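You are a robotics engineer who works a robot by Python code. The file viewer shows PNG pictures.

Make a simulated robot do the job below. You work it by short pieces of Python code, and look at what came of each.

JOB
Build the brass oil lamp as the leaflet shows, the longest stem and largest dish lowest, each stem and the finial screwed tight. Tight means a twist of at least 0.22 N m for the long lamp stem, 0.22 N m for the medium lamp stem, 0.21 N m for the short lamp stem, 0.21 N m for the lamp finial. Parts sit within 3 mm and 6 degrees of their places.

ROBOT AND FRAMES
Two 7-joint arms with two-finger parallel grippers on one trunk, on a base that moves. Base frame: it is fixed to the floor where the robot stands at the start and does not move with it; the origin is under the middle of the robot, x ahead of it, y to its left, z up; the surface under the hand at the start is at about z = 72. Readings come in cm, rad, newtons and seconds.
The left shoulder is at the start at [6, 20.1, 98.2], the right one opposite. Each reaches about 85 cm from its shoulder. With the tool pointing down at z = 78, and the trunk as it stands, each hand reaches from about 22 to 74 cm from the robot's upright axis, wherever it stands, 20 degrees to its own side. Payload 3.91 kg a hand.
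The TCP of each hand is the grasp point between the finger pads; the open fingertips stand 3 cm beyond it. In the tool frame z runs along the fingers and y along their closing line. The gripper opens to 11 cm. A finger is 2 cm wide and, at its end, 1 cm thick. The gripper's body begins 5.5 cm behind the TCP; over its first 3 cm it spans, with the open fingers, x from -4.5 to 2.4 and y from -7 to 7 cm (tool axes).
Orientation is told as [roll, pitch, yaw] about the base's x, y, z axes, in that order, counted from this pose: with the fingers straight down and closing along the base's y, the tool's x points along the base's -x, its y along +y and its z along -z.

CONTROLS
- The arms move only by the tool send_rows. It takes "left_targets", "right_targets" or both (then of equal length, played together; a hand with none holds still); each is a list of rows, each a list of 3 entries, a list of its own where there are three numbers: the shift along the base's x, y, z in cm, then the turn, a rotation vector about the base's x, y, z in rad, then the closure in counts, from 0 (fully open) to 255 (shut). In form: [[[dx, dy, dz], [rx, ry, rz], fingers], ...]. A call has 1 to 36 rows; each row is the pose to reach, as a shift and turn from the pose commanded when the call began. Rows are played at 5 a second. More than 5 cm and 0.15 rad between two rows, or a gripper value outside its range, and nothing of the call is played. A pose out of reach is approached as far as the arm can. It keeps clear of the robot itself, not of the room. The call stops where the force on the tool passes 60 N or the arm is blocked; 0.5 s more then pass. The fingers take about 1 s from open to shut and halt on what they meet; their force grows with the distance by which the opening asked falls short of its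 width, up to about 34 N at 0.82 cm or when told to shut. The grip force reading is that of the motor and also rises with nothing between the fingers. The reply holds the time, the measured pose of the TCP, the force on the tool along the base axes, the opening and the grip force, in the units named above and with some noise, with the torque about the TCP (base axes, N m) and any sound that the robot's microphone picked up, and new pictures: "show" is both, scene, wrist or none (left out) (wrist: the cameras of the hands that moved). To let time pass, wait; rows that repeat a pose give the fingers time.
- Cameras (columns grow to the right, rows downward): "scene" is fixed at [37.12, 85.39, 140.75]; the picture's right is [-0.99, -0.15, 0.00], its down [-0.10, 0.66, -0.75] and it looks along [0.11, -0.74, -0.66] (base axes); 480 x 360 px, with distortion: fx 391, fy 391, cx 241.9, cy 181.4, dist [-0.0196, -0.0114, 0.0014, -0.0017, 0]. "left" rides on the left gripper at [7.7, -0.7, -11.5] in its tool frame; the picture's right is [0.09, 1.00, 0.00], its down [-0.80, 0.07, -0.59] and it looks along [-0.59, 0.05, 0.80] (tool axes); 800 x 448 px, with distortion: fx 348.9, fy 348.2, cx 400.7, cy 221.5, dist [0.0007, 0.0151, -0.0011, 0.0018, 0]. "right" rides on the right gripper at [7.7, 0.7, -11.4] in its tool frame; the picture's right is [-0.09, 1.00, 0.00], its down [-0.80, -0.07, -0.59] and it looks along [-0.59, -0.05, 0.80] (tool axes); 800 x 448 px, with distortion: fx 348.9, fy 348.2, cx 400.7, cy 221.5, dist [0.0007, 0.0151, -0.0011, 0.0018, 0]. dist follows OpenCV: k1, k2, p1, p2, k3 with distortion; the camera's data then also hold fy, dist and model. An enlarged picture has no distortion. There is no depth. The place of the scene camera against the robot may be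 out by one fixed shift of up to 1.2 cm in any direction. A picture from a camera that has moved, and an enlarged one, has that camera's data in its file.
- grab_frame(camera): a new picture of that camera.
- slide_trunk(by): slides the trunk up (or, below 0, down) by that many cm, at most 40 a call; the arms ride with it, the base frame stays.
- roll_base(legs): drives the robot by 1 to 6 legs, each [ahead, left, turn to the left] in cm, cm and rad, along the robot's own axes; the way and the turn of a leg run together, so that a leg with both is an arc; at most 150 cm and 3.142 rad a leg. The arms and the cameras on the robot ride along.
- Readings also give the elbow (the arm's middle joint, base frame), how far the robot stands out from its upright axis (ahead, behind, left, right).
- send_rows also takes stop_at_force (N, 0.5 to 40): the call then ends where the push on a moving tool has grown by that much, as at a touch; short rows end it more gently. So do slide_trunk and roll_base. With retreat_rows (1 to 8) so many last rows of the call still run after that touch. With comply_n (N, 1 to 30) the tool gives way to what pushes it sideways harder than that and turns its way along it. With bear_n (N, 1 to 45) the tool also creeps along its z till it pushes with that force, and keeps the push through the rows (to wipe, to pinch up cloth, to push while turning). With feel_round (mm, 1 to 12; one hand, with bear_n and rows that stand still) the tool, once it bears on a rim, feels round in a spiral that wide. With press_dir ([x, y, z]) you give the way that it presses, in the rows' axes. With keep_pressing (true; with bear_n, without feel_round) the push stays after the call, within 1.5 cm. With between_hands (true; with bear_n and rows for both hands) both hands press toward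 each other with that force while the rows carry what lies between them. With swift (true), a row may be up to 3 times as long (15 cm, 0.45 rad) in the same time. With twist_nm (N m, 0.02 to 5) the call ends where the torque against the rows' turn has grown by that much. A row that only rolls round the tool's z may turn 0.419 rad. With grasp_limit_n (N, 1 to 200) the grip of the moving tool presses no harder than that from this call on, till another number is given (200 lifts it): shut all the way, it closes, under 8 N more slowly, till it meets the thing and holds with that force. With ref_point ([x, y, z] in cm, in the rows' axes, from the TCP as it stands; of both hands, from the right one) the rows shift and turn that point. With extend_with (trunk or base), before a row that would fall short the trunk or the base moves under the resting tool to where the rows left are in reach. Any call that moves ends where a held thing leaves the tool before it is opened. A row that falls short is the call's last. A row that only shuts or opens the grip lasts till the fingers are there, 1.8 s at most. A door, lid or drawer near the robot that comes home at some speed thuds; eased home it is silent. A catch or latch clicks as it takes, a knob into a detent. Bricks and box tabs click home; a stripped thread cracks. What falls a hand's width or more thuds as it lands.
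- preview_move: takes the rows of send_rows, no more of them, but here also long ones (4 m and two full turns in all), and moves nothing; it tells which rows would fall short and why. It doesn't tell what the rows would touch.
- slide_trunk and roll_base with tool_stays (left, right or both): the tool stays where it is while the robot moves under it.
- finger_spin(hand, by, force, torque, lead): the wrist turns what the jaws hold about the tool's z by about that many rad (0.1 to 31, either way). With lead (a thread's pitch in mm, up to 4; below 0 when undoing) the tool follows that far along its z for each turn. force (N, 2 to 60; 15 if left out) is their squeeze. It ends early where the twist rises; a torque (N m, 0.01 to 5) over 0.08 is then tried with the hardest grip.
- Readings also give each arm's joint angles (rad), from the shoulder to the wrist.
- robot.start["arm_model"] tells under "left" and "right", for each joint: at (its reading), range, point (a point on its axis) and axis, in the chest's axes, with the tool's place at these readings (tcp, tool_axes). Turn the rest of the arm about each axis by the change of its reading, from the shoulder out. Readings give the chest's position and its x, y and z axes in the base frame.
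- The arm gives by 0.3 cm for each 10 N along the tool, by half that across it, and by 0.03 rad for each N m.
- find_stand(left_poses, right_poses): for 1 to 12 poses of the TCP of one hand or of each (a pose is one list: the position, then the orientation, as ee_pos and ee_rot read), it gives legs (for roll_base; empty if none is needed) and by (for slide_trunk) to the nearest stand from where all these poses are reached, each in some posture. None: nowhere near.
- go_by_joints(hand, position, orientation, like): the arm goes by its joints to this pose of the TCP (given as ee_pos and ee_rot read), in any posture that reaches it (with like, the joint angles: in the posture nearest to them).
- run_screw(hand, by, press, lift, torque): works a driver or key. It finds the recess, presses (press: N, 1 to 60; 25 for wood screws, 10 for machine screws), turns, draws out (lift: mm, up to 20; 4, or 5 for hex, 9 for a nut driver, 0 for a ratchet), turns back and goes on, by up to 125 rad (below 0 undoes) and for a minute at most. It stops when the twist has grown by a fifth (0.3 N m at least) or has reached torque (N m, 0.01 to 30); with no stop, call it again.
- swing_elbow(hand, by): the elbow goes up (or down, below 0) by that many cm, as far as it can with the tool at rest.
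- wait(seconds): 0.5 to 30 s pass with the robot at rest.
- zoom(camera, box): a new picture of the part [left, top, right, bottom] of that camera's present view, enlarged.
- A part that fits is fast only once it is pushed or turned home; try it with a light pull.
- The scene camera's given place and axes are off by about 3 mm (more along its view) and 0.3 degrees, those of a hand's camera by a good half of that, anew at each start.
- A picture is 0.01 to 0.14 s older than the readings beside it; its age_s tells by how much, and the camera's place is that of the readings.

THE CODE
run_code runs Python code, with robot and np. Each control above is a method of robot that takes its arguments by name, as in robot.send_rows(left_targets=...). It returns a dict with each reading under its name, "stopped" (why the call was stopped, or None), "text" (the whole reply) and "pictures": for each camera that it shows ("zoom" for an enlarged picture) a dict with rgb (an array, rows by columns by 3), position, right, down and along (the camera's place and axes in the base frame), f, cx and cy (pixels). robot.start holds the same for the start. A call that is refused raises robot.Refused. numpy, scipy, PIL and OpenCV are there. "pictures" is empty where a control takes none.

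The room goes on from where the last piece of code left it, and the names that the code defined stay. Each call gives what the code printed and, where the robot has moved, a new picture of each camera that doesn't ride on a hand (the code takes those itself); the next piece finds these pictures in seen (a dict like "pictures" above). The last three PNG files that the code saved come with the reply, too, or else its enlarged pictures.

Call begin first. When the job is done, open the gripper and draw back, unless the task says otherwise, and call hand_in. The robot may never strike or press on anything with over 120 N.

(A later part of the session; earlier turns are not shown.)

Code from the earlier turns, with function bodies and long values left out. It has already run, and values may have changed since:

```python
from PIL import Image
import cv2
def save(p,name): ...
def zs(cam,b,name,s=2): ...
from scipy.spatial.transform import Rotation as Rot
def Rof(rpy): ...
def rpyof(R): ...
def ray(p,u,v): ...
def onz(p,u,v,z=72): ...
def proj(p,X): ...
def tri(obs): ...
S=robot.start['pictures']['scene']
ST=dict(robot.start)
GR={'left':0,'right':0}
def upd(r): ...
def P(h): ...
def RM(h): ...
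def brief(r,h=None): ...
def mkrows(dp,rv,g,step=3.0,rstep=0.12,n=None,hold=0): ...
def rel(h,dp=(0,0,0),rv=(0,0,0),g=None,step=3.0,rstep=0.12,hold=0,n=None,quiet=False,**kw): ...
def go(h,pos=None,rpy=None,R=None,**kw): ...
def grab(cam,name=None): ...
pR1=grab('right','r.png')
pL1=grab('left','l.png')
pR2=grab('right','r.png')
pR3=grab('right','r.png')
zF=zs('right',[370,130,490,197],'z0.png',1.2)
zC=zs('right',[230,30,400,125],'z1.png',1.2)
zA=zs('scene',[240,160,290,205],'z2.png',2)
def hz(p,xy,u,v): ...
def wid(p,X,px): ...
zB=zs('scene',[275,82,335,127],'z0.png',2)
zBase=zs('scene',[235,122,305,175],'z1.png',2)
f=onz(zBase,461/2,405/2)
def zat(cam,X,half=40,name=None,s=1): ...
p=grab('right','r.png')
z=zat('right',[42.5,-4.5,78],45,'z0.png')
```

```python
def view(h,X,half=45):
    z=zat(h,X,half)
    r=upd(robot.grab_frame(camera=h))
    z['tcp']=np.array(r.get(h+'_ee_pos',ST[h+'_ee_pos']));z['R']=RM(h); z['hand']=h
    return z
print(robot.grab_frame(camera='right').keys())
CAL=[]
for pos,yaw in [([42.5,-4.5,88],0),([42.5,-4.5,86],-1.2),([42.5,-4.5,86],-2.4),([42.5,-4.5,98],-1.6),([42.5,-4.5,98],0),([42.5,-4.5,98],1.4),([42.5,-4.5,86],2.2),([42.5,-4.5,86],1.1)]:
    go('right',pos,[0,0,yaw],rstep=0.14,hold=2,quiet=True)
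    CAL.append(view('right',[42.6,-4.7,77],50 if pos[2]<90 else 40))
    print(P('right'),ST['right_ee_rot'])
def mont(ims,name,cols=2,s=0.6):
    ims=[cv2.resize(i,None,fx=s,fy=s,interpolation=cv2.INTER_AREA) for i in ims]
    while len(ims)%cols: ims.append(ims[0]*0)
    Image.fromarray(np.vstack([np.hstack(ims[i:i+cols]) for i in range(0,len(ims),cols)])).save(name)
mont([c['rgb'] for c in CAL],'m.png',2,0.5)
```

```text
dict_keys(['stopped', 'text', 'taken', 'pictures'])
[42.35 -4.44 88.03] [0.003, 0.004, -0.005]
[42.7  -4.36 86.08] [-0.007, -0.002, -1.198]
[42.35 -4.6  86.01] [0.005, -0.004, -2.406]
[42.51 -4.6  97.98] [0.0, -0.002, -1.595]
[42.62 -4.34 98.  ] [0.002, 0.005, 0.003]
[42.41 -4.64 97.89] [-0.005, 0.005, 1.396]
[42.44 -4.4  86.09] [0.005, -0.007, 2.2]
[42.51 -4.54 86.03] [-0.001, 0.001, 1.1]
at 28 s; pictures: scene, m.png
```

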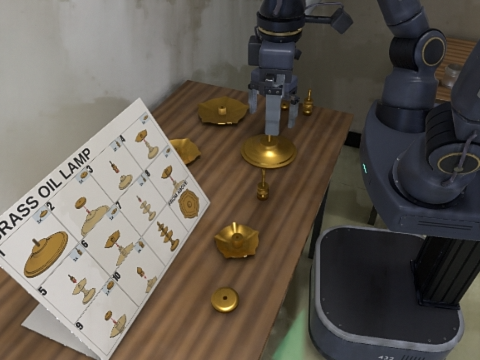

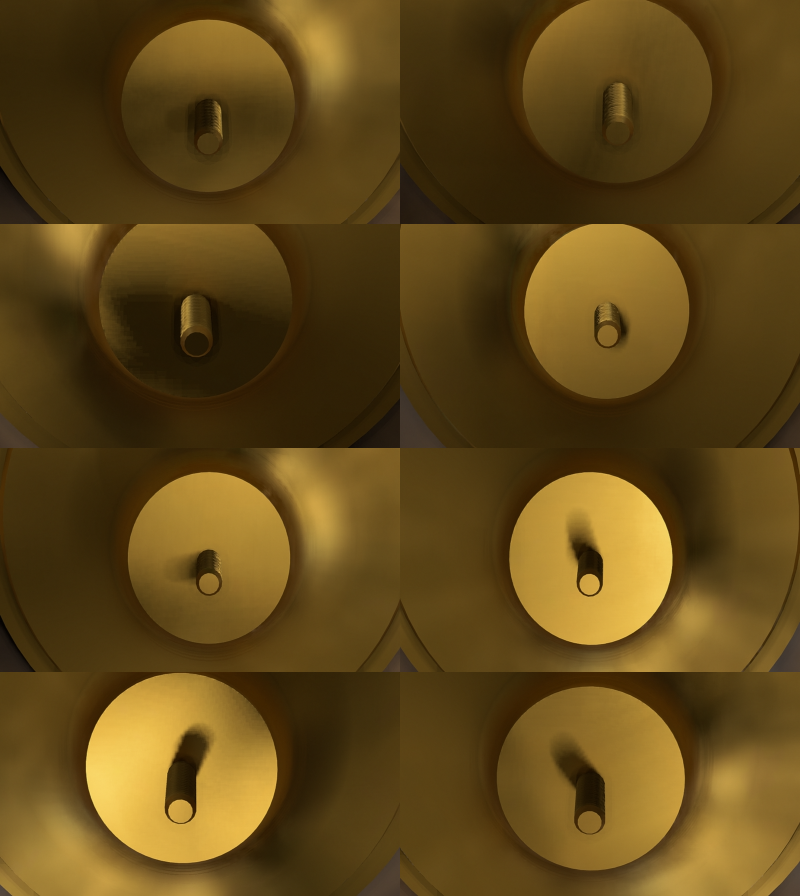

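```python
from scipy.optimize import least_squares
from scipy.ndimage import map_coordinates, gaussian_filter
CORR={'left':np.zeros(6),'right':np.zeros(6)}
def corr(p,c=None):
    h=p['hand']; c=CORR[h] if c is None else c
    R=p['R']; q=dict(p)
    q['position']=np.array(p['position'])+R@c[:3]
    dR=Rot.from_rotvec(R@c[3:]).as_matrix()
    for k in('right','down','along'): q[k]=dR@np.array(p[k])
    return q
def circ(C,r,n=60,a0=0,a1=2*np.pi):
    a=np.linspace(a0,a1,n,endpoint=False); return np.array(C)+r*np.stack([np.cos(a),np.sin(a),0*a],1)
def edges(p,C,r,w=8,n=60,minG=1.0,a0=0,a1=2*np.pi):
    im=gaussian_filter(p['rgb'].astype(float),(1,1,0))
    uv=proj(p,circ(C,r,n,a0,a1)); uv2=proj(p,circ(C,r*1.01,n,a0,a1)); nr=uv2-uv; nr/=np.linalg.norm(nr,axis=1)[:,None]
    t=np.arange(-w,w+.01,.25); out=[]
    for a,b in zip(uv,nr):
        q=a+t[:,None]*b
        if q.min()<2 or q[:,0].max()>im.shape[1]-3 or q[:,1].max()>im.shape[0]-3: continue
        v=np.stack([map_coordinates(im[...,k],[q[:,1],q[:,0]],order=1) for k in range(3)],1)
        g=np.linalg.norm(v[4:]-v[:-4],axis=1); i=g.argmax()
        if g[i]>minG and 0<i<len(g)-1: out.append(q[i+2])
    return np.array(out)
def onzs(p,uv,z):
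    x=(uv[:,0]-p['cx'])/p['f'];y=(uv[:,1]-p['cy'])/p['f']
    d=x[:,None]*p['right']+y[:,None]*p['down']+p['along']
    return p['position']+d*((z-p['position'][2])/d[:,2])[:,None]
def fitc(p,C,r,ws=(20,8,4),fixr=False,**kw):
    C=np.array(C,float)
    for w in ws:
        e=edges(p,C,r,w,**kw); X=onzs(p,e,C[2])
        s=least_squares(lambda q:np.append(np.linalg.norm(X[:,:2]-q[:2],axis=1)-(r if fixr else q[2]),1e-6*q[2]),[C[0],C[1],r],loss='cauchy',f_scale=0.015)
        C[:2]=s.x[:2]
        if not fixr: r=s.x[2]
    return C,r,e,float(np.median(abs(s.fun)))
tips=[(416,286),(436,264),(392,240),(414,224),(418,270),(380,274),(360,278),(378,300)]
T,res=tri([(c,*t) for c,t in zip(CAL,tips)]);print(T,res)
def calib(CAL,T,tips,zp=75.9,rp=2.68):
    E=[];ims=[]
    for c,t in zip(CAL,tips):
        C0=onz(c,*t,T[2])
        C1,r1,e1,m1=fitc(c,C0,0.29,ws=(5,3,2),n=40)
        C2,r2,e2,m2=fitc(c,[C1[0],C1[1],zp],rp,ws=(25,10,4,3))
        print(C1,round(r1,3),round(m1,4),C2,round(r2,3),round(m2,4))
        E.append((e1,e2)); im=c['rgb'].copy()
        for e in np.vstack([e1,e2]): cv2.circle(im,tuple(np.round(e).astype(int)),2,(0,255,255),-1)
        ims.append(im)
    mont(ims,'m.png',2,0.5)
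    def f(x):
        out=[]
        for c,(e1,e2) in zip(CAL,E):
            q=corr(c,x[:6])
            out.append(np.linalg.norm(onzs(q,e1,x[8])[:,:2]-x[6:8],axis=1)-x[10])
            out.append(np.linalg.norm(onzs(q,e2,x[9])[:,:2]-x[6:8],axis=1)-x[11])
        out.append(x[:3]/0.17*0.05); out.append(x[3:6]/0.003*0.05)
        return np.concatenate(out)
    s=least_squares(f,np.r_[np.zeros(6),T[:2],T[2],zp,.29,rp],loss='soft_l1',f_scale=0.05,x_scale=[1,1,1,.02,.02,.02,1,1,1,1,1,1])
    print(np.round(s.x,4),np.median(abs(s.fun)))
    return s.x,E
x,E=calib(CAL,T,tips)
```

```text
[42.951 -4.43  78.678] [0.067, 0.094, 0.129, 0.13, 0.034, 0.02, 0.08, 0.121]
[42.927 -4.488 78.678] 0.302 0.0025 [42.98  -4.489 75.9  ] 2.658 0.003
[43.03  -4.503 78.678] 0.303 0.0017 [43.047 -4.552 75.9  ] 2.676 0.0021
[42.828 -4.384 78.678] 0.318 0.0037 [42.818 -4.394 75.9  ] 2.685 0.003
[42.877 -4.321 78.678] 0.303 0.0023 [42.875 -4.359 75.9  ] 2.651 0.0021
[42.939 -4.463 78.678] 0.302 0.0017 [42.98  -4.464 75.9  ] 2.647 0.0024
[42.984 -4.461 78.678] 0.303 0.0019 [42.992 -4.413 75.9  ] 2.64 0.0023
[43.008 -4.381 78.678] 0.304 0.0018 [42.982 -4.336 75.9  ] 2.671 0.0019
[43.041 -4.492 78.678] 0.316 0.005 [43.065 -4.455 75.9  ] 2.663 0.0021
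[-0.126  0.081  1.578  0.001 -0.     0.002 42.946 -4.422 77.451 74.865
  0.302  2.605] 0.022837575317341013
at 28 s; pictures: m.png
```

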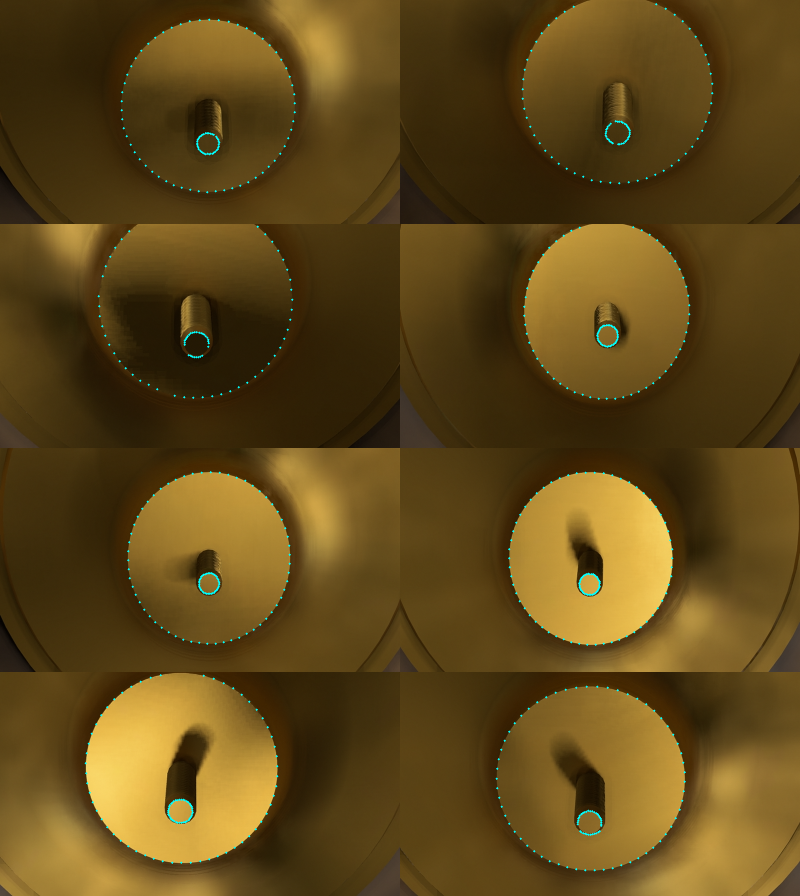

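```python
def calfit(CAL,E,T,zp=75.9,rp=2.68):
    def f(x):
        out=[]
        for c,(e1,e2) in zip(CAL,E):
            q=corr(c,x[:6])
            out.append((np.linalg.norm(onzs(q,e1,x[8])[:,:2]-x[6:8],axis=1)-x[10])*0.5)
            out.append(np.linalg.norm(onzs(q,e2,x[9])[:,:2]-x[6:8],axis=1)-x[11])
        out.append(x[:3]/np.array([0.17,.17,.03])*0.15); out.append(x[3:6]/0.003*0.15)
        return np.concatenate(out)
    s=least_squares(f,np.r_[np.zeros(6),T[:2],T[2],zp,.29,rp],x_scale=[1,1,1,.02,.02,.02,1,1,1,1,1,1])
    print(np.round(s.x,4).tolist(),np.median(abs(s.fun)))
    return s.x
x=calfit(CAL,E,T); CORR['right']=x[:6]
for c in CAL:
    print(fitc(corr(c),[x[6],x[7],x[9]],x[11],ws=(10,4,3))[:2], c['tcp'])
```

```text
[-0.0918, 0.0521, 0.0013, 0.0002, -0.001, 0.0002, 42.9583, -4.4234, 78.9994, 76.4106, 0.3044, 2.6098] 0.020703026415863093
(array([42.921, -4.429, 76.411]), np.float64(2.6020544172309594)) [42.35 -4.44 88.03]
(array([43.076, -4.467, 76.411]), np.float64(2.614854837361263)) [42.7  -4.36 86.08]
(array([42.897, -4.397, 76.411]), np.float64(2.6232626379318225)) [42.35 -4.6  86.01]
(array([42.922, -4.373, 76.411]), np.float64(2.611267691603357)) [42.51 -4.6  97.98]
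(array([42.985, -4.411, 76.411]), np.float64(2.6078473316847868)) [42.62 -4.34 98.  ]
(array([42.932, -4.398, 76.411]), np.float64(2.600881096780759)) [42.41 -4.64 97.89]
(array([42.962, -4.428, 76.411]), np.float64(2.609674025047849)) [42.44 -4.4  86.09]
(array([42.969, -4.49 , 76.411]), np.float64(2.6016863635256824)) [42.51 -4.54 86.03]
at 28 s; pictures: none, as the robot has not moved
```

```python
print('leaf top right',tri([(S,138,97),(pR1,781,360)]))
print('leaf bottom right',tri([(S,210,203),(pR1,695,121),(pL1,328,149),(pR3,611,24)]))
print('support corner',tri([(pR2,455,209),(pR3,451,99)]))
go('right',[44,-32,102],[0,0,0],rstep=0.14)
CALL=[]
go('left',[42.9,-4.4,98],[0,0,0])
for pos,yaw in [([42.9,-4.4,98],0),([42.9,-4.4,98],-1.4),([42.9,-4.4,88],-2.3),([42.9,-4.4,88],-1.1),([42.9,-4.4,88],0),([42.9,-4.4,88],1.0),([42.9,-4.4,88],2.1),([42.9,-4.4,98],1.4)]:
    go('left',pos,[0,0,yaw],rstep=0.14,hold=2,quiet=True)
    CALL.append(view('left',[42.96,-4.42,76.8],55 if pos[2]<90 else 42))
    print(P('left'),ST['left_ee_rot'])
T=np.array([42.96,-4.42,79.0])
tipsL=[proj(c,T)[0] for c in CALL]
ims=[]
for c,t in zip(CALL,tipsL):
    im=c['rgb'].copy(); cv2.circle(im,tuple(np.round(t).astype(int)),4,(0,255,255),-1); ims.append(im)
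mont(ims,'m.png',2,0.5)
```

```text
leaf top right (array([69.736, 15.522, 99.139]), [0.089, 0.089])
leaf bottom right (array([54.841, 18.751, 72.816]), [0.135, 0.268, 0.344, 0.133])
support corner (array([74.009, 15.066, 71.232]), [0.024, 0.024])
right t 30.3 pos [44.04, -32.18, 101.9] rot [0.004, 0.005, 0.004] F [0.2, -0.1, 0.3] T [-0.01, 0.03, 0.01] gap 11.0 gf 0.1 | stop: None
left t 33.9 pos [42.78, -4.29, 97.65] rot [0.005, -0.005, 0.0] F [-1.4, 0.2, 0.1] T [-0.02, 0.02, 0.0] gap 11.0 gf 0.0 | stop: None
[42.99 -4.39 98.06] [-0.003, 0.005, 0.001]
[42.89 -4.4  97.91] [-0.001, 0.0, -1.405]
[42.85 -4.45 88.16] [-0.003, -0.005, -2.293]
[42.84 -4.42 87.92] [0.003, 0.003, -1.102]
[43.   -4.36 88.24] [-0.001, -0.006, 0.0]
[42.87 -4.47 87.9 ] [0.005, 0.004, 1.0]
[42.92 -4.33 87.85] [-0.003, -0.003, 2.101]
[42.86 -4.43 98.21] [0.001, 0.002, 1.398]
at 50 s; pictures: scene, m.png
```

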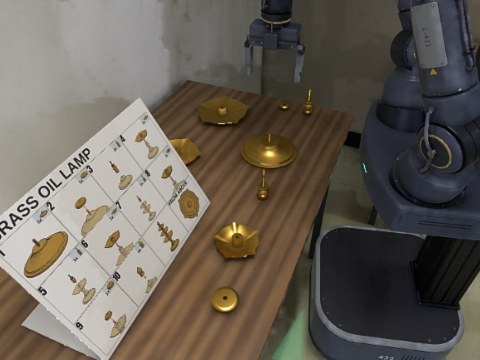

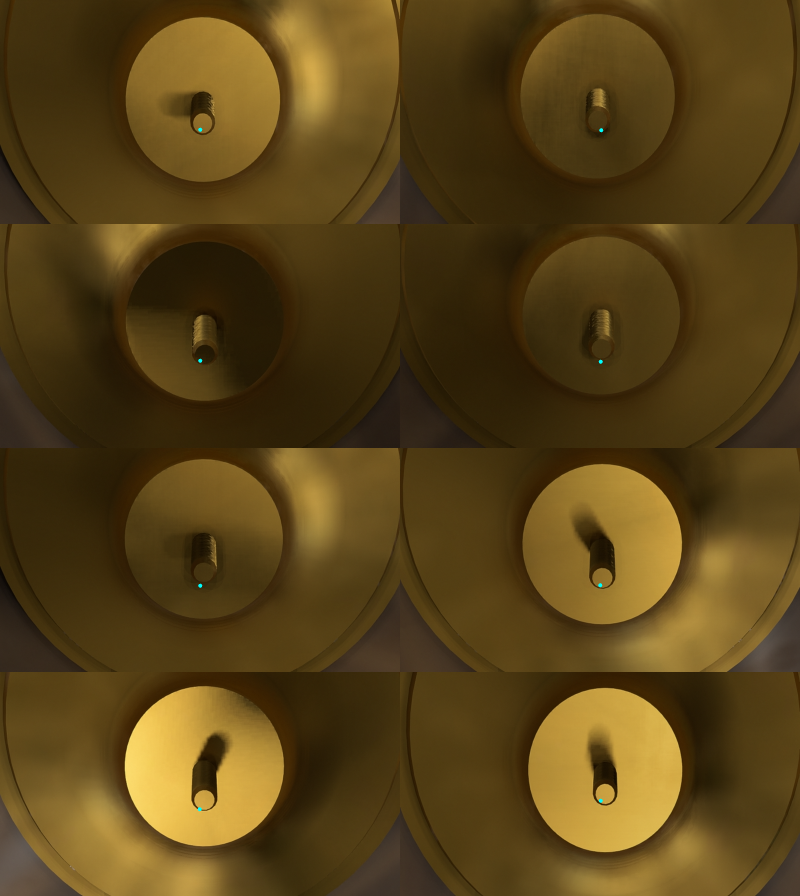

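```python
tipsL=[(406,244),(398,234),(410,260),(404,246),(410,248),(404,260),(408,256),(410,242)]
T,res=tri([(c,*t) for c,t in zip(CALL,tipsL)]);print(T,res)
x,EL=calib(CALL,T,tipsL,zp=T[2]-2.6,rp=2.61)
xl=calfit(CALL,EL,T,zp=T[2]-2.6); CORR['left']=xl[:6]
for c in CALL:
    print(fitc(corr(c),[xl[6],xl[7],xl[9]],xl[11],ws=(10,4,3))[:2], c['tcp'])
```

```text
[42.901 -4.364 78.134] [0.054, 0.107, 0.255, 0.09, 0.106, 0.086, 0.126, 0.089]
[42.976 -4.342 78.134] 0.304 0.0021 [42.96  -4.341 75.534] 2.639 0.0022
[42.854 -4.26  78.134] 0.319 0.0043 [42.838 -4.362 75.534] 2.63 0.0023
[42.994 -4.601 78.134] 0.301 0.0023 [43.012 -4.584 75.534] 2.645 0.0029
[42.946 -4.333 78.134] 0.301 0.0024 [42.936 -4.319 75.534] 2.64 0.0027
[42.855 -4.319 78.134] 0.302 0.0025 [42.834 -4.323 75.534] 2.642 0.002
[42.962 -4.281 78.134] 0.325 0.0061 [42.946 -4.329 75.534] 2.666 0.0023
[42.802 -4.451 78.134] 0.323 0.0037 [42.833 -4.488 75.534] 2.66 0.0023
[42.83  -4.391 78.134] 0.306 0.0031 [42.825 -4.405 75.534] 2.646 0.0018
[-0.111 -0.179  6.671 -0.004  0.001 -0.001 42.894 -4.401 71.751 69.093
  0.31   2.624] 0.032657911086057534
[-0.0676, -0.1655, 0.002, -0.0037, 0.0009, 0.0001, 42.8998, -4.4086, 78.3333, 75.6725, 0.315, 2.6325] 0.03283019283773614
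(array([42.966, -4.385, 75.673]), np.float64(2.6274385345593334)) [42.99 -4.39 98.06]
(array([42.795, -4.375, 75.673]), np.float64(2.6181925802289086)) [42.89 -4.4  97.91]
(array([42.95 , -4.529, 75.673]), np.float64(2.629404781817958)) [42.85 -4.45 88.16]
(array([42.862, -4.356, 75.673]), np.float64(2.6232167432380242)) [42.84 -4.42 87.92]
(array([42.835, -4.404, 75.673]), np.float64(2.626275608746696)) [43.   -4.36 88.24]
(array([43.015, -4.373, 75.673]), np.float64(2.6496016938434757)) [42.87 -4.47 87.9 ]
(array([42.903, -4.447, 75.673]), np.float64(2.643565738045155)) [42.92 -4.33 87.85]
(array([42.869, -4.407, 75.673]), np.float64(2.634876361247811)) [42.86 -4.43 98.21]
at 50 s; pictures: m.png
```

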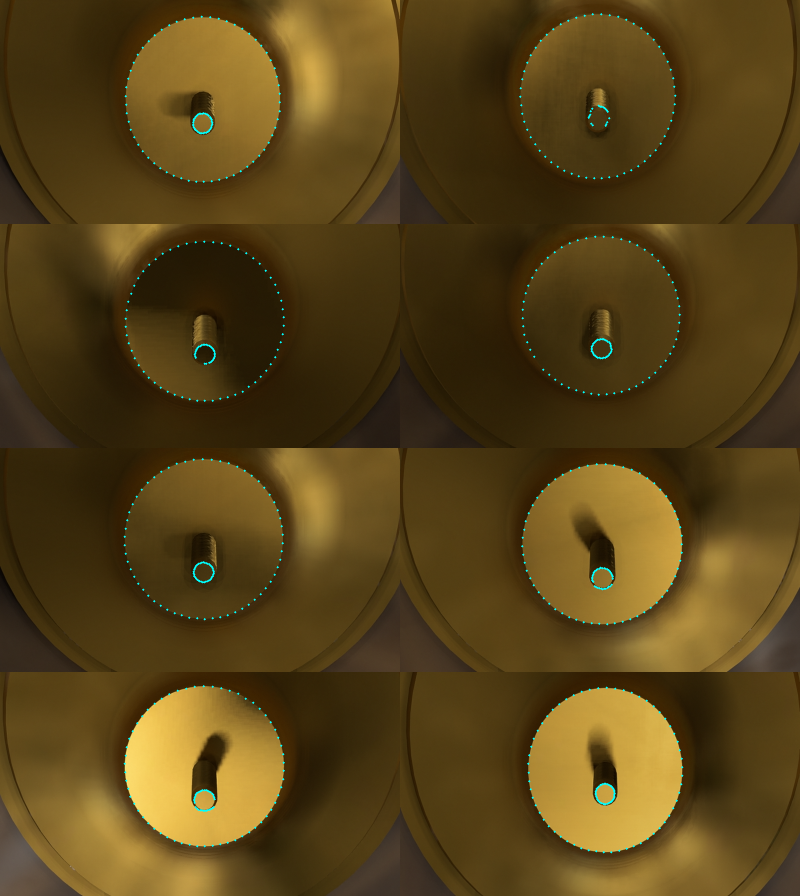

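```python
EX=[]
for pos,yaw in [([42.9,-16,92],0),([32,-4.4,94],0),([42.9,9,92],0),([36,12,92],0)]:
    go('left',pos,[0,0,yaw],rstep=0.14,hold=2,quiet=True)
    EX.append(view('left',[42.96,-4.42,76.8],50))
go('left',[42,30,96],[0,0,0],quiet=True)
for pos,yaw in [([42.9,-17,92],0),([32,-4.4,94],0),([42.9,8,92],0),([36,-18,92],0)]:
    go('right',pos,[0,0,yaw],rstep=0.14,hold=2,quiet=True)
    EX.append(view('right',[42.96,-4.42,76.8],50))
ims=[]
for c in EX:
    im=c['rgb'].copy()
    for e in np.vstack([proj(corr(c),circ([42.93,-4.42,76],2.62)),proj(corr(c),circ([42.93,-4.42,78.65],.3,12))]): cv2.circle(im,tuple(np.round(e).astype(int)),2,(0,255,255),-1)
    ims.append(im)
mont(ims,'m.png',2,0.6)
```

```text
at 69 s; pictures: scene, m.png
```

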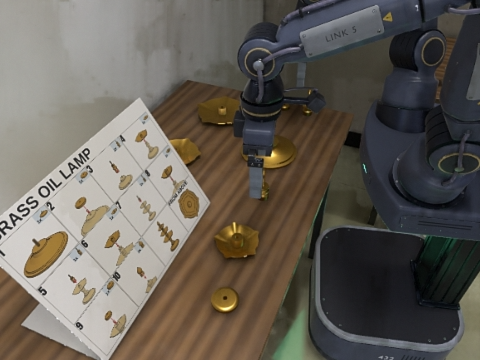

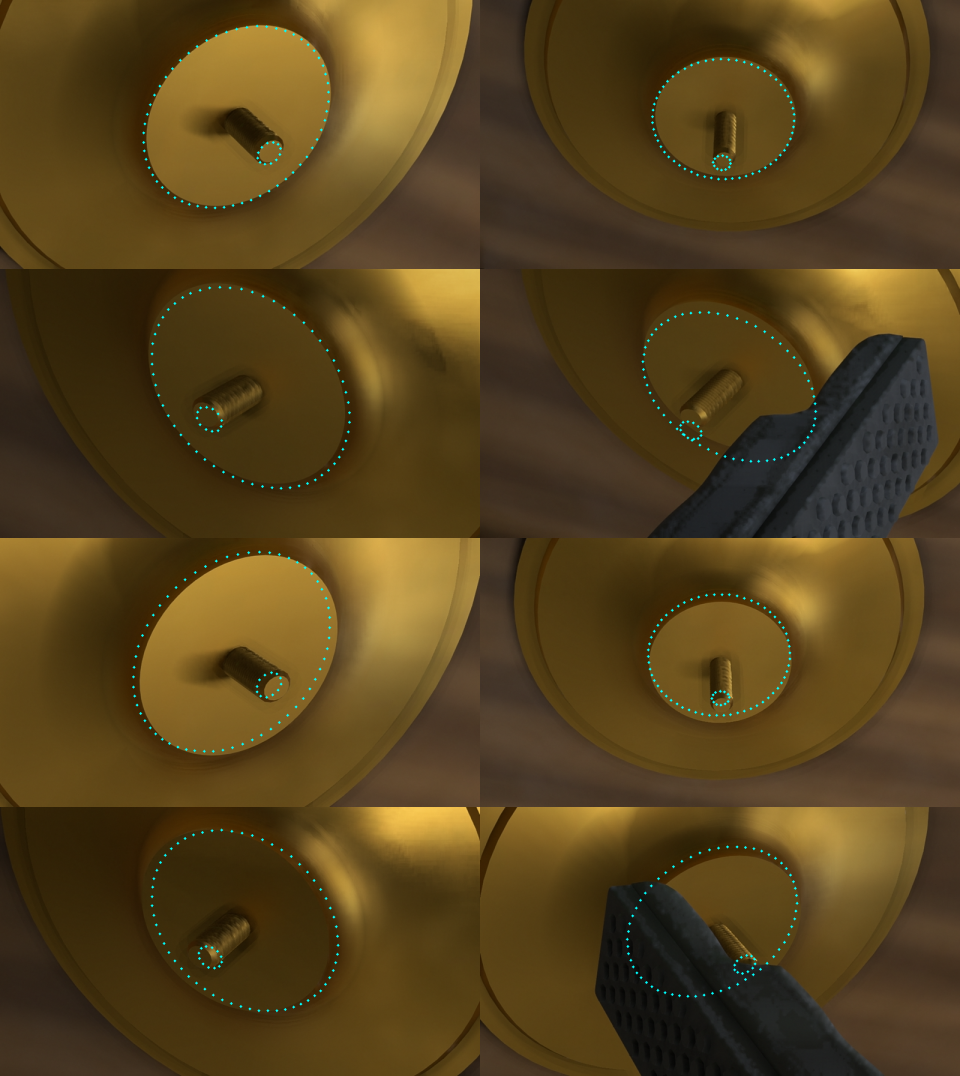

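```python
tx=[(271,153),(724-480,157),(209,417-269),None,(276,687-538),(721-480,703-538),(206,957-807),None]
def addE(c,t,zt):
    C0=onz(c,t[0]/.6,t[1]/.6,zt)
    C1,r1,e1,m1=fitc(c,C0,0.30,ws=(5,3,2),n=40,fixr=True)
    C2,r2,e2,m2=fitc(c,[C1[0],C1[1],zt-2.6],2.62,ws=(14,8,4,3),fixr=True)
    print(C1,round(m1,4),C2,round(m2,4)); return e1,e2
EL2=EL+[addE(EX[i],tx[i],78.4) for i in (0,1,2)]
ER2=E+[addE(EX[i],tx[i],78.9) for i in (4,5,6)]
xl=calfit(CALL+EX[:3],EL2,np.array([42.9,-4.4,78.5])); CORR['left']=xl[:6]
xr=calfit(CAL+EX[4:7],ER2,np.array([42.9,-4.4,78.5])); CORR['right']=xr[:6]
go('right',[42,-30,98],[0,0,0],quiet=True)
go('left',[45,44,86],[0,0,0],hold=2)
v1=view('left',[46.6,44.3,73],50); save(v1,'z0.png'); grab('left','l.png');
```

```text
[42.891 -4.214 78.4  ] 0.0033 [42.882 -4.221 75.8  ] 0.003
[42.915 -4.275 78.4  ] 0.0034 [42.9  -4.28 75.8 ] 0.0049
[42.87  -4.568 78.4  ] 0.0031 [42.857 -4.557 75.8  ] 0.0046
[42.819 -4.378 78.9  ] 0.0036 [42.83  -4.382 76.3  ] 0.0115
[42.93  -4.434 78.9  ] 0.0051 [42.933 -4.436 76.3  ] 0.0048
[42.713 -4.401 78.9  ] 0.013 [42.707 -4.584 76.3  ] 0.0115
[-0.2047, -0.1385, 0.003, -0.0032, 0.0017, 0.0005, 42.9051, -4.4057, 78.6941, 76.0843, 0.3065, 2.5914] 0.03602477328095348
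[-0.1681, 0.0382, 0.0017, 0.0005, 0.0001, -0.002, 42.9439, -4.4195, 79.09, 76.5206, 0.3053, 2.596] 0.02127803710705703
left t 72.5 pos [44.98, 44.28, 85.91] rot [0.001, 0.005, 0.002] F [0.1, 0.3, -0.1] T [-0.01, 0.0, 0.03] gap 11.0 gf 0.0 | stop: None
at 72 s; pictures: scene, z0.png, l.png
```

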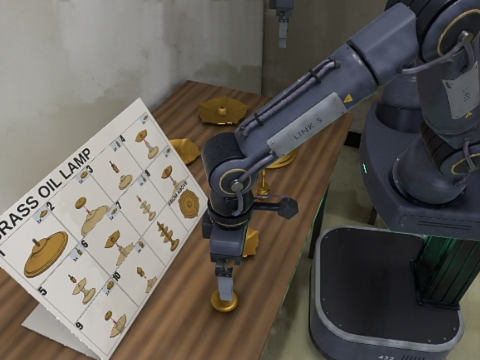

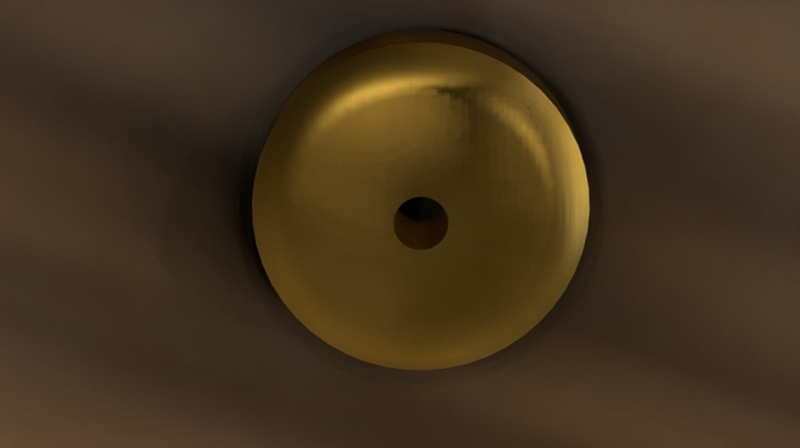

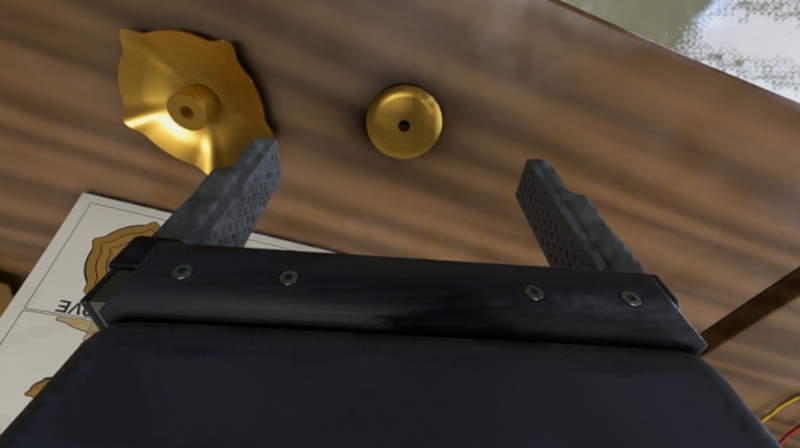

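```python
def multi(vs,C,r,ws=(25,10,4,3),show=True,**kw):
    # fit one horizontal circle in several views
    C=np.array(C,float);Es=[];ims=[]
    for v in vs:
        q=corr(v); C1,r1,e,m=fitc(q,C,r,ws=ws,**kw); Es.append((q,e)); print(' ',C1,round(r1,3),round(m,4),len(e))
        im=v['rgb'].copy()
        for a in e: cv2.circle(im,tuple(np.round(a).astype(int)),1,(0,255,255),-1)
        ims.append(im)
    if show: mont(ims,'m.png',2,0.6)
    if len(vs)>1:
        s=least_squares(lambda x:np.concatenate([np.linalg.norm(onzs(q,e,x[2])[:,:2]-x[:2],axis=1)-x[3] for q,e in Es]),np.r_[C,r],loss='soft_l1',f_scale=0.05)
        print('joint',s.x,np.median(abs(s.fun)).round(4)); return s.x
    return np.r_[C1,r1]
def cviews(h,X,z,yaws,half=45,off=(0,0)):
    vs=[]
    for y in yaws:
        go(h,[X[0]+off[0],X[1]+off[1],z],[0,0,y],rstep=0.14,hold=2,quiet=True); vs.append(view(h,X,half))
    return vs
X=onz(corr(v1),421,223,73.3);print(X)
vs=[v1]+cviews('left',X,84,[1.3,-1.3,0],50)
ringB=multi(vs,X,0.42)
multi(vs,[ringB[0],ringB[1],ringB[2]-0.4],2.62,show=False)
```

```text
[46.576 44.531 73.3  ]
  [46.581 44.523 73.3  ] 0.435 0.0017 60
  [46.629 44.577 73.3  ] 0.433 0.0003 60
  [46.593 44.586 73.3  ] 0.437 0.0013 60
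  [46.713 44.563 73.3  ] 0.437 0.002 60
joint [46.623 44.565 73.3    0.437] 0.0275
  [46.614 44.528 72.9  ] 2.706 0.0023 60
  [46.633 44.608 72.9  ] 2.706 0.0039 60
  [46.607 44.56  72.9  ] 2.719 0.0032 54
  [46.746 44.57  72.9  ] 2.72 0.0027 56
joint [46.623 44.563 72.991  2.701] 0.0249
at 82 s; pictures: scene, m.png
```

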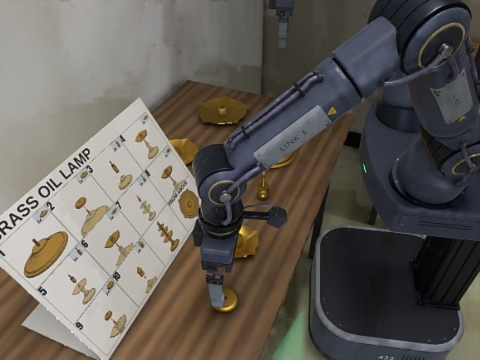

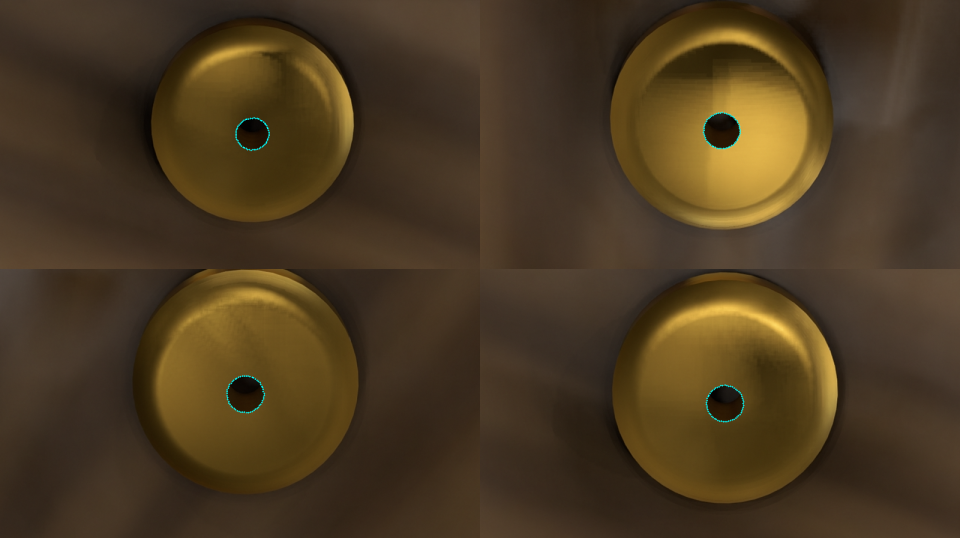

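```python
CMD={h:[P(h),RM(h)] for h in('left','right')}
def sync(h): CMD[h]=[P(h),RM(h)]
def rel(h,dp=(0,0,0),rv=(0,0,0),g=None,step=3.0,rstep=0.12,hold=0,n=None,quiet=False,blend=0.25,**kw):
    if g is not None: GR[h]=g
    dp=np.array(dp,float);rv=np.array(rv,float)
    N=n or max(1,int(np.ceil(max(np.linalg.norm(dp)/step,np.linalg.norm(rv)/rstep))))
    k=int(np.ceil((N+hold)/34))
    for i in range(k):
        r=upd(robot.send_rows(**{h+'_targets':mkrows(dp/k,rv/k,GR[h],n=int(np.ceil(N/k)),hold=hold if i==k-1 else 0)},**kw))
        if r['stopped']: break
    cp=CMD[h][0]+dp; cR=Rot.from_rotvec(rv).as_matrix()@CMD[h][1]
    er=Rot.from_matrix(RM(h)@cR.T).as_rotvec()
    if r['stopped'] or 'bear_n' in kw or 'comply_n' in kw or np.linalg.norm(P(h)-cp)>0.6 or np.linalg.norm(er)>0.04: sync(h)
    else: CMD[h]=[cp+blend*(P(h)-cp),Rot.from_rotvec(er*blend).as_matrix()@cR]
    if not quiet or r['stopped']: brief(r,h)
    return r
def go(h,pos=None,rpy=None,R=None,**kw):
    dp=np.zeros(3) if pos is None else np.array(pos,float)-CMD[h][0]
    if rpy is not None: R=Rof(rpy)
    rv=np.zeros(3) if R is None else Rot.from_matrix(R@CMD[h][1].T).as_rotvec()
    return rel(h,dp,rv,**kw)
def gcount(gap): return int(round(255*(1-gap/11)))
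go('left',[46.62,44.56,80],[0,0,0],g=gcount(7.5),hold=2)
go('left',[46.62,44.56,76.5],[0,0,0],step=1.5,hold=2)
grab('left','l.png')
r=rel('left',[0,0,-2.2],step=0.15,stop_at_force=3); print(r['text'])
```

```text
left t 82.6 pos [46.7, 44.64, 79.92] rot [0.004, -0.004, -0.007] F [0.9, -0.2, 0.5] T [-0.02, 0.0, -0.04] gap 7.48 gf 0.1 | stop: None
left t 83.7 pos [46.62, 44.64, 76.47] rot [0.004, -0.004, -0.007] F [-0.3, -0.1, -0.2] T [-0.04, 0.03, -0.01] gap 7.48 gf 0.1 | stop: None
left t 86.7 pos [46.6, 44.74, 75.02] rot [0.004, -0.004, -0.007] F [-0.3, 0.1, -0.4] T [0.01, -0.02, -0.03] gap 7.48 gf 0.1 | stop: stopped in row 12 (left hand): the force on the tool changed by as much as was asked; the commanded pose now lies on the row's line, as far along as the tool got
time: 86.7
left_ee_pos: [46.6, 44.74, 75.02]
left_ee_rot: [0.004, -0.004, -0.007]
left_force: [-0.3, 0.1, -0.4]
left_torque: [0.01, -0.02, -0.03]
left_finger_gap: 7.48
left_gripper_force: 0.1
left_joint angles: [0.382, 0.735, -0.227, 1.515, -0.223, 0.728, -0.391]
left_elbow: [27.2, 36.86, 118.67]
right_ee_pos: [41.95, -29.89, 97.9]
right_ee_rot: [0.003, -0.001, 0.003]
right_force: [-0.2, -0.1, 0.3]
right_torque: [0.02, 0.03, 0.0]
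right_finger_gap: 11.0
right_gripper_force: 0.1
right_joint angles: [-0.225, 0.204, -0.339, 1.726, -0.298, 1.199, -0.005]
right_elbow: [12.65, -30.14, 129.64]
left joints allow a turn about the tool's z of: [3.142, -4.189]
trunk travel left (down, up): [-42.6, 16.4]
robot x, y, heading: [-0.02, 0.16, -0.003]
stands out: [52.1, 28.7, 50.3, 37.0]
chest position: [0.22, -0.01, 98.09]
chest axes: [[1.0, 0.0, -0.0018], [0.0, 1.0, -0.0004], [0.0018, 0.0004, 1.0]]
stopped in row 12 (left hand): the force on the tool changed by as much as was asked; the commanded pose now lies on the row's line, as far along as the tool got
at 87 s; pictures: scene, l.png
```

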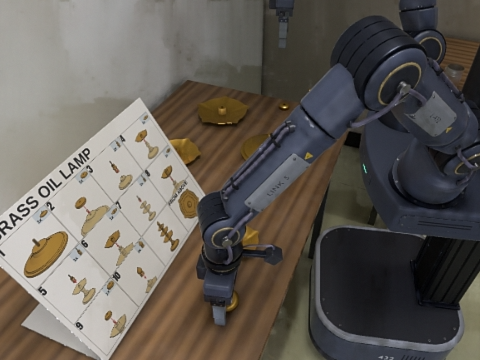

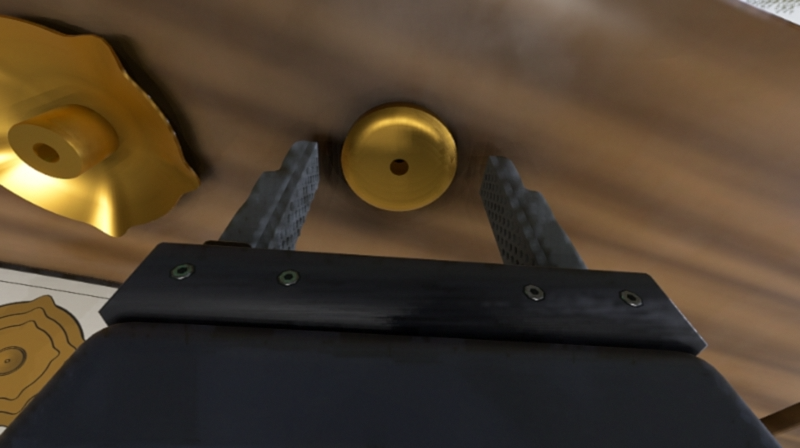

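```python
go('left',[46.62,44.58,75.15],[0,0,0],hold=1)
r=rel('left',g=255,hold=4,grasp_limit_n=20)
zg=P('left').copy()
rel('left',[0,0,3],step=1,hold=2)
v=view('left',P('left')+[0,0,-1.85],50); save(v,'z0.png')
```

```text
left t 87.1 pos [46.59, 44.51, 75.16] rot [-0.007, 0.005, 0.0] F [0.2, -0.2, 0.3] T [-0.03, -0.02, 0.01] gap 7.48 gf 0.0 | stop: None
left t 89.6 pos [46.59, 44.5, 75.19] rot [-0.007, 0.003, 0.0] F [-0.1, 1.4, 3.1] T [0.11, 0.04, 0.01] gap 5.37 gf 20.6 | stop: None
left t 91.6 pos [46.87, 44.57, 78.21] rot [-0.009, 0.005, 0.0] F [0.1, -0.2, -0.6] T [-0.01, 0.02, -0.03] gap 2.43 gf 0.1 | stop: stopped in row 5 (left hand): the held thing left the tool; the commanded pose is now the measured one
at 92 s; pictures: scene, z0.png
```

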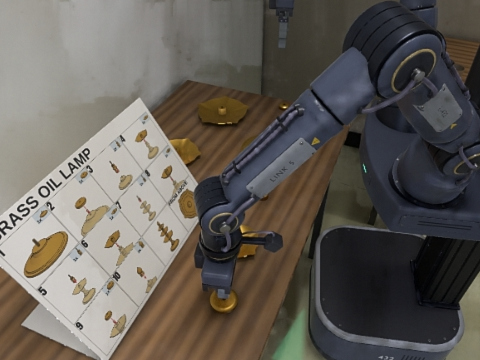

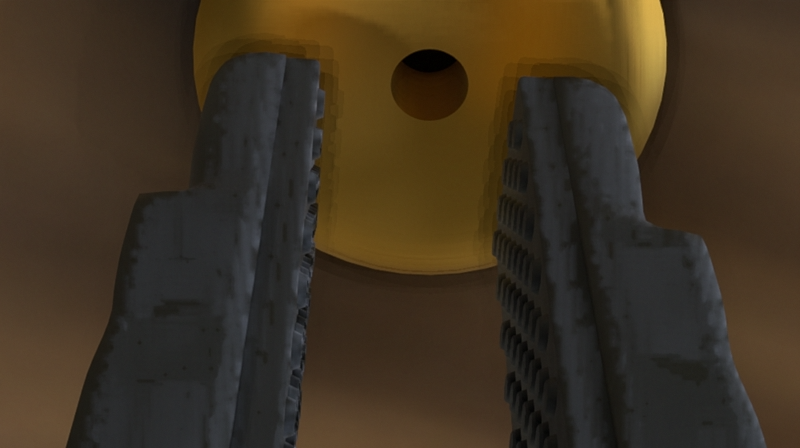

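```python
print(r['text'][:0])
rel('left',[0,0,5],g=gcount(7.5),hold=2)
zz=zs('scene',[205,282,245,318],'z0.png',2)
v=view('left',[46.6,44.6,73],55); save(v,'z1.png')
print(multi([v],onz(corr(v),*proj(corr(v),[46.62,44.56,73.3])[0],73.3),0.435,show=False))
zz2=zs('scene',[195,245,255,300],'z2.png',2)
```

```text
left t 93.8 pos [46.73, 44.52, 83.29] rot [-0.009, 0.005, 0.002] F [0.2, 0.1, 0.8] T [0.02, -0.01, 0.0] gap 7.53 gf 0.0 | stop: None
  [46.799 44.685 73.3  ] 0.437 0.0026 60
[46.799 44.685 73.3    0.437]
at 94 s; pictures: scene, z0.png, z1.png, z2.png
```

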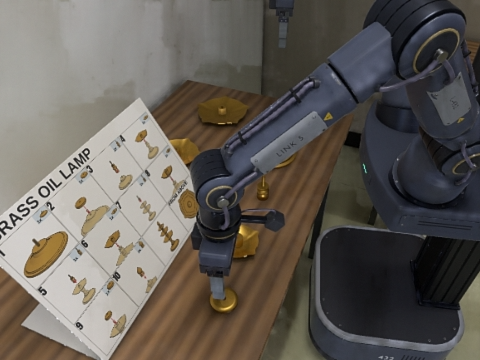

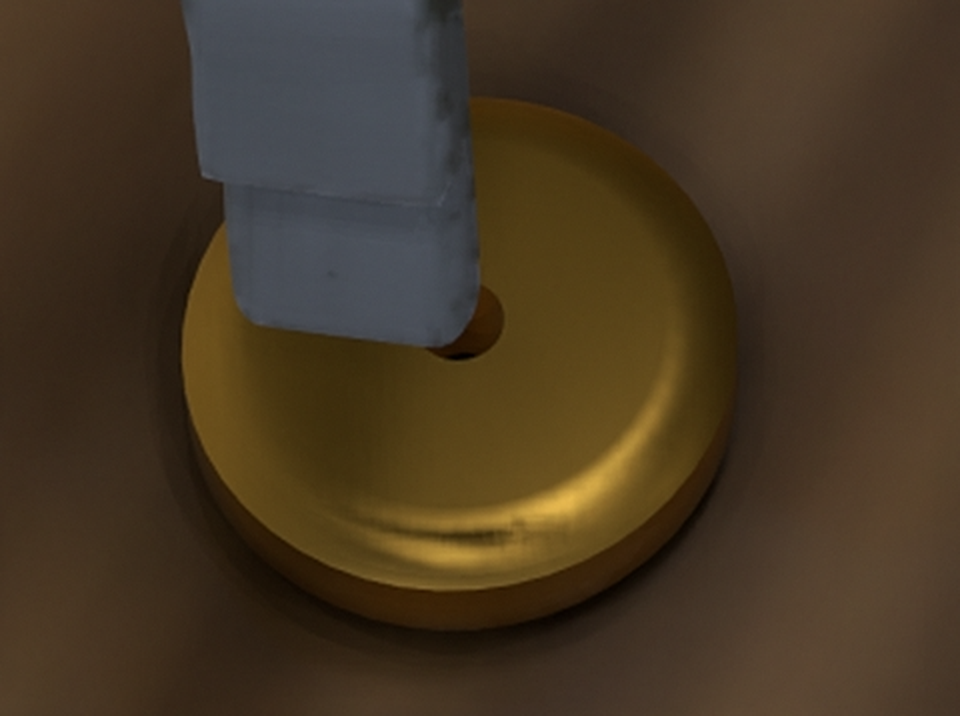

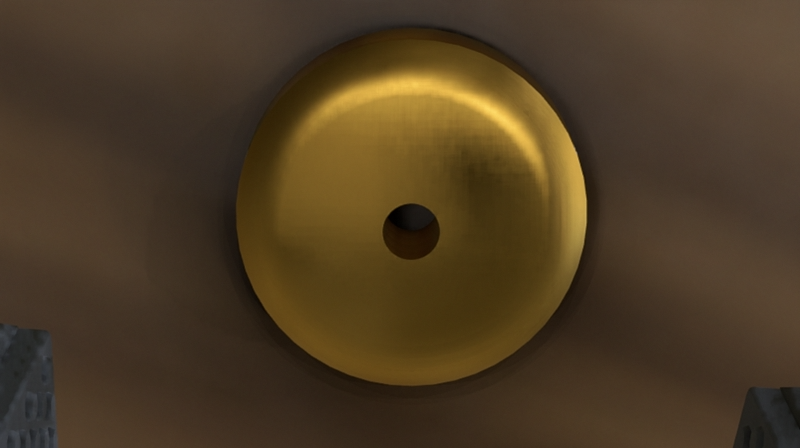

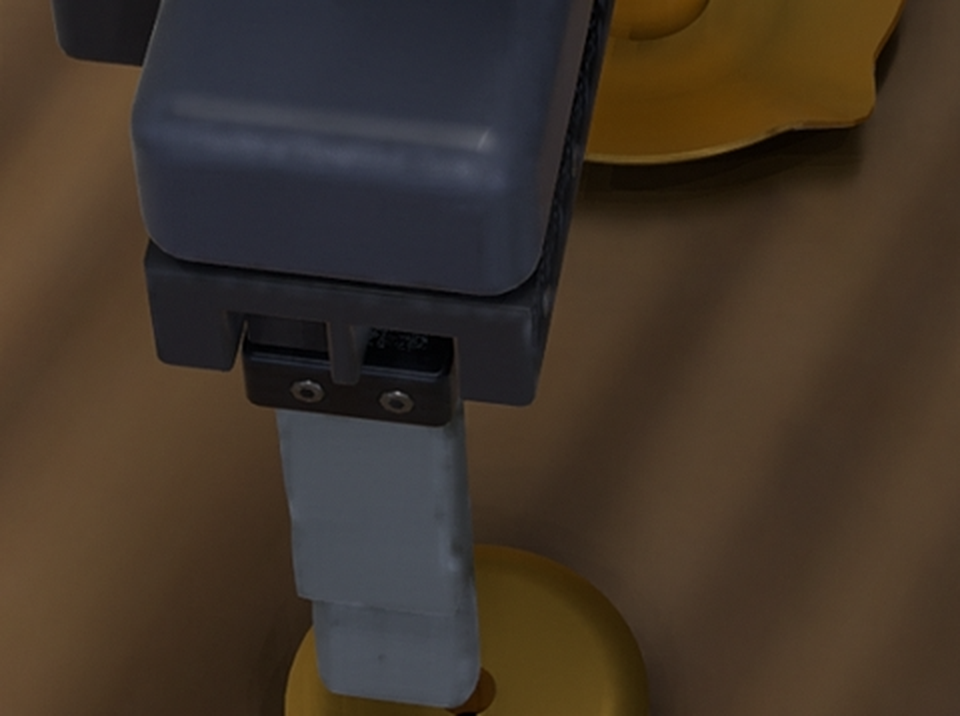

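```python
vs=cviews('left',[46.75,44.65,73],83.5,[0.8,0],55)+[v]
ringB=multi(vs,[46.75,44.65,73.3],0.435,show=False)
c=np.mean([fitc(corr(q),[46.75,44.65,73.3],0.435)[0] for q in vs],0); print(c)
go('left',[c[0],c[1],76],[0,0,0],step=1.5,hold=2)
r=rel('left',[0,0,-1.2],step=0.1,stop_at_force=3)
r=rel('left',g=255,hold=4,grasp_limit_n=12)
a=view('left',P('left')+[0,0,-2],60)
rel('left',[0,0,0.4],step=0.1,hold=3)
b=view('left',P('left')+[0,0,-2],60)
mont([a['rgb'],b['rgb']],'m.png',1,1)
zz=zs('scene',[205,282,245,318],'z0.png',2)
```

```text
[46.86  44.811 73.3  ] 0.434 0.0021 60
  [46.817 44.515 73.3  ] 0.437 0.0023 60
  [46.799 44.685 73.3  ] 0.437 0.0026 60
joint [46.661 44.619 73.826  0.433] 0.0582
[46.825 44.67  73.3  ]
left t 98.8 pos [46.68, 44.69, 76.15] rot [0.003, -0.005, 0.002] F [-0.9, 0.2, 0.2] T [0.0, -0.01, -0.02] gap 7.53 gf 0.1 | stop: None
left t 101.8 pos [46.75, 44.68, 74.95] rot [0.001, -0.003, 0.002] F [0.7, 0.1, -0.1] T [-0.03, 0.01, -0.01] gap 7.53 gf 0.0 | stop: stopped in row 12 (left hand): the force on the tool changed by as much as was asked; the commanded pose now lies on the row's line, as far along as the tool got
left t 105.0 pos [46.8, 44.68, 74.97] rot [0.001, -0.003, 0.002] F [1.0, -0.9, 2.2] T [0.02, -0.01, -0.03] gap 5.39 gf 10.7 | stop: None
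left t 106.5 pos [46.7, 44.72, 75.3] rot [0.001, -0.003, 0.002] F [-0.1, 0.3, -2.4] T [0.0, 0.02, -0.01] gap 5.39 gf 10.6 | stop: None
at 107 s; pictures: scene, m.png, z0.png
```

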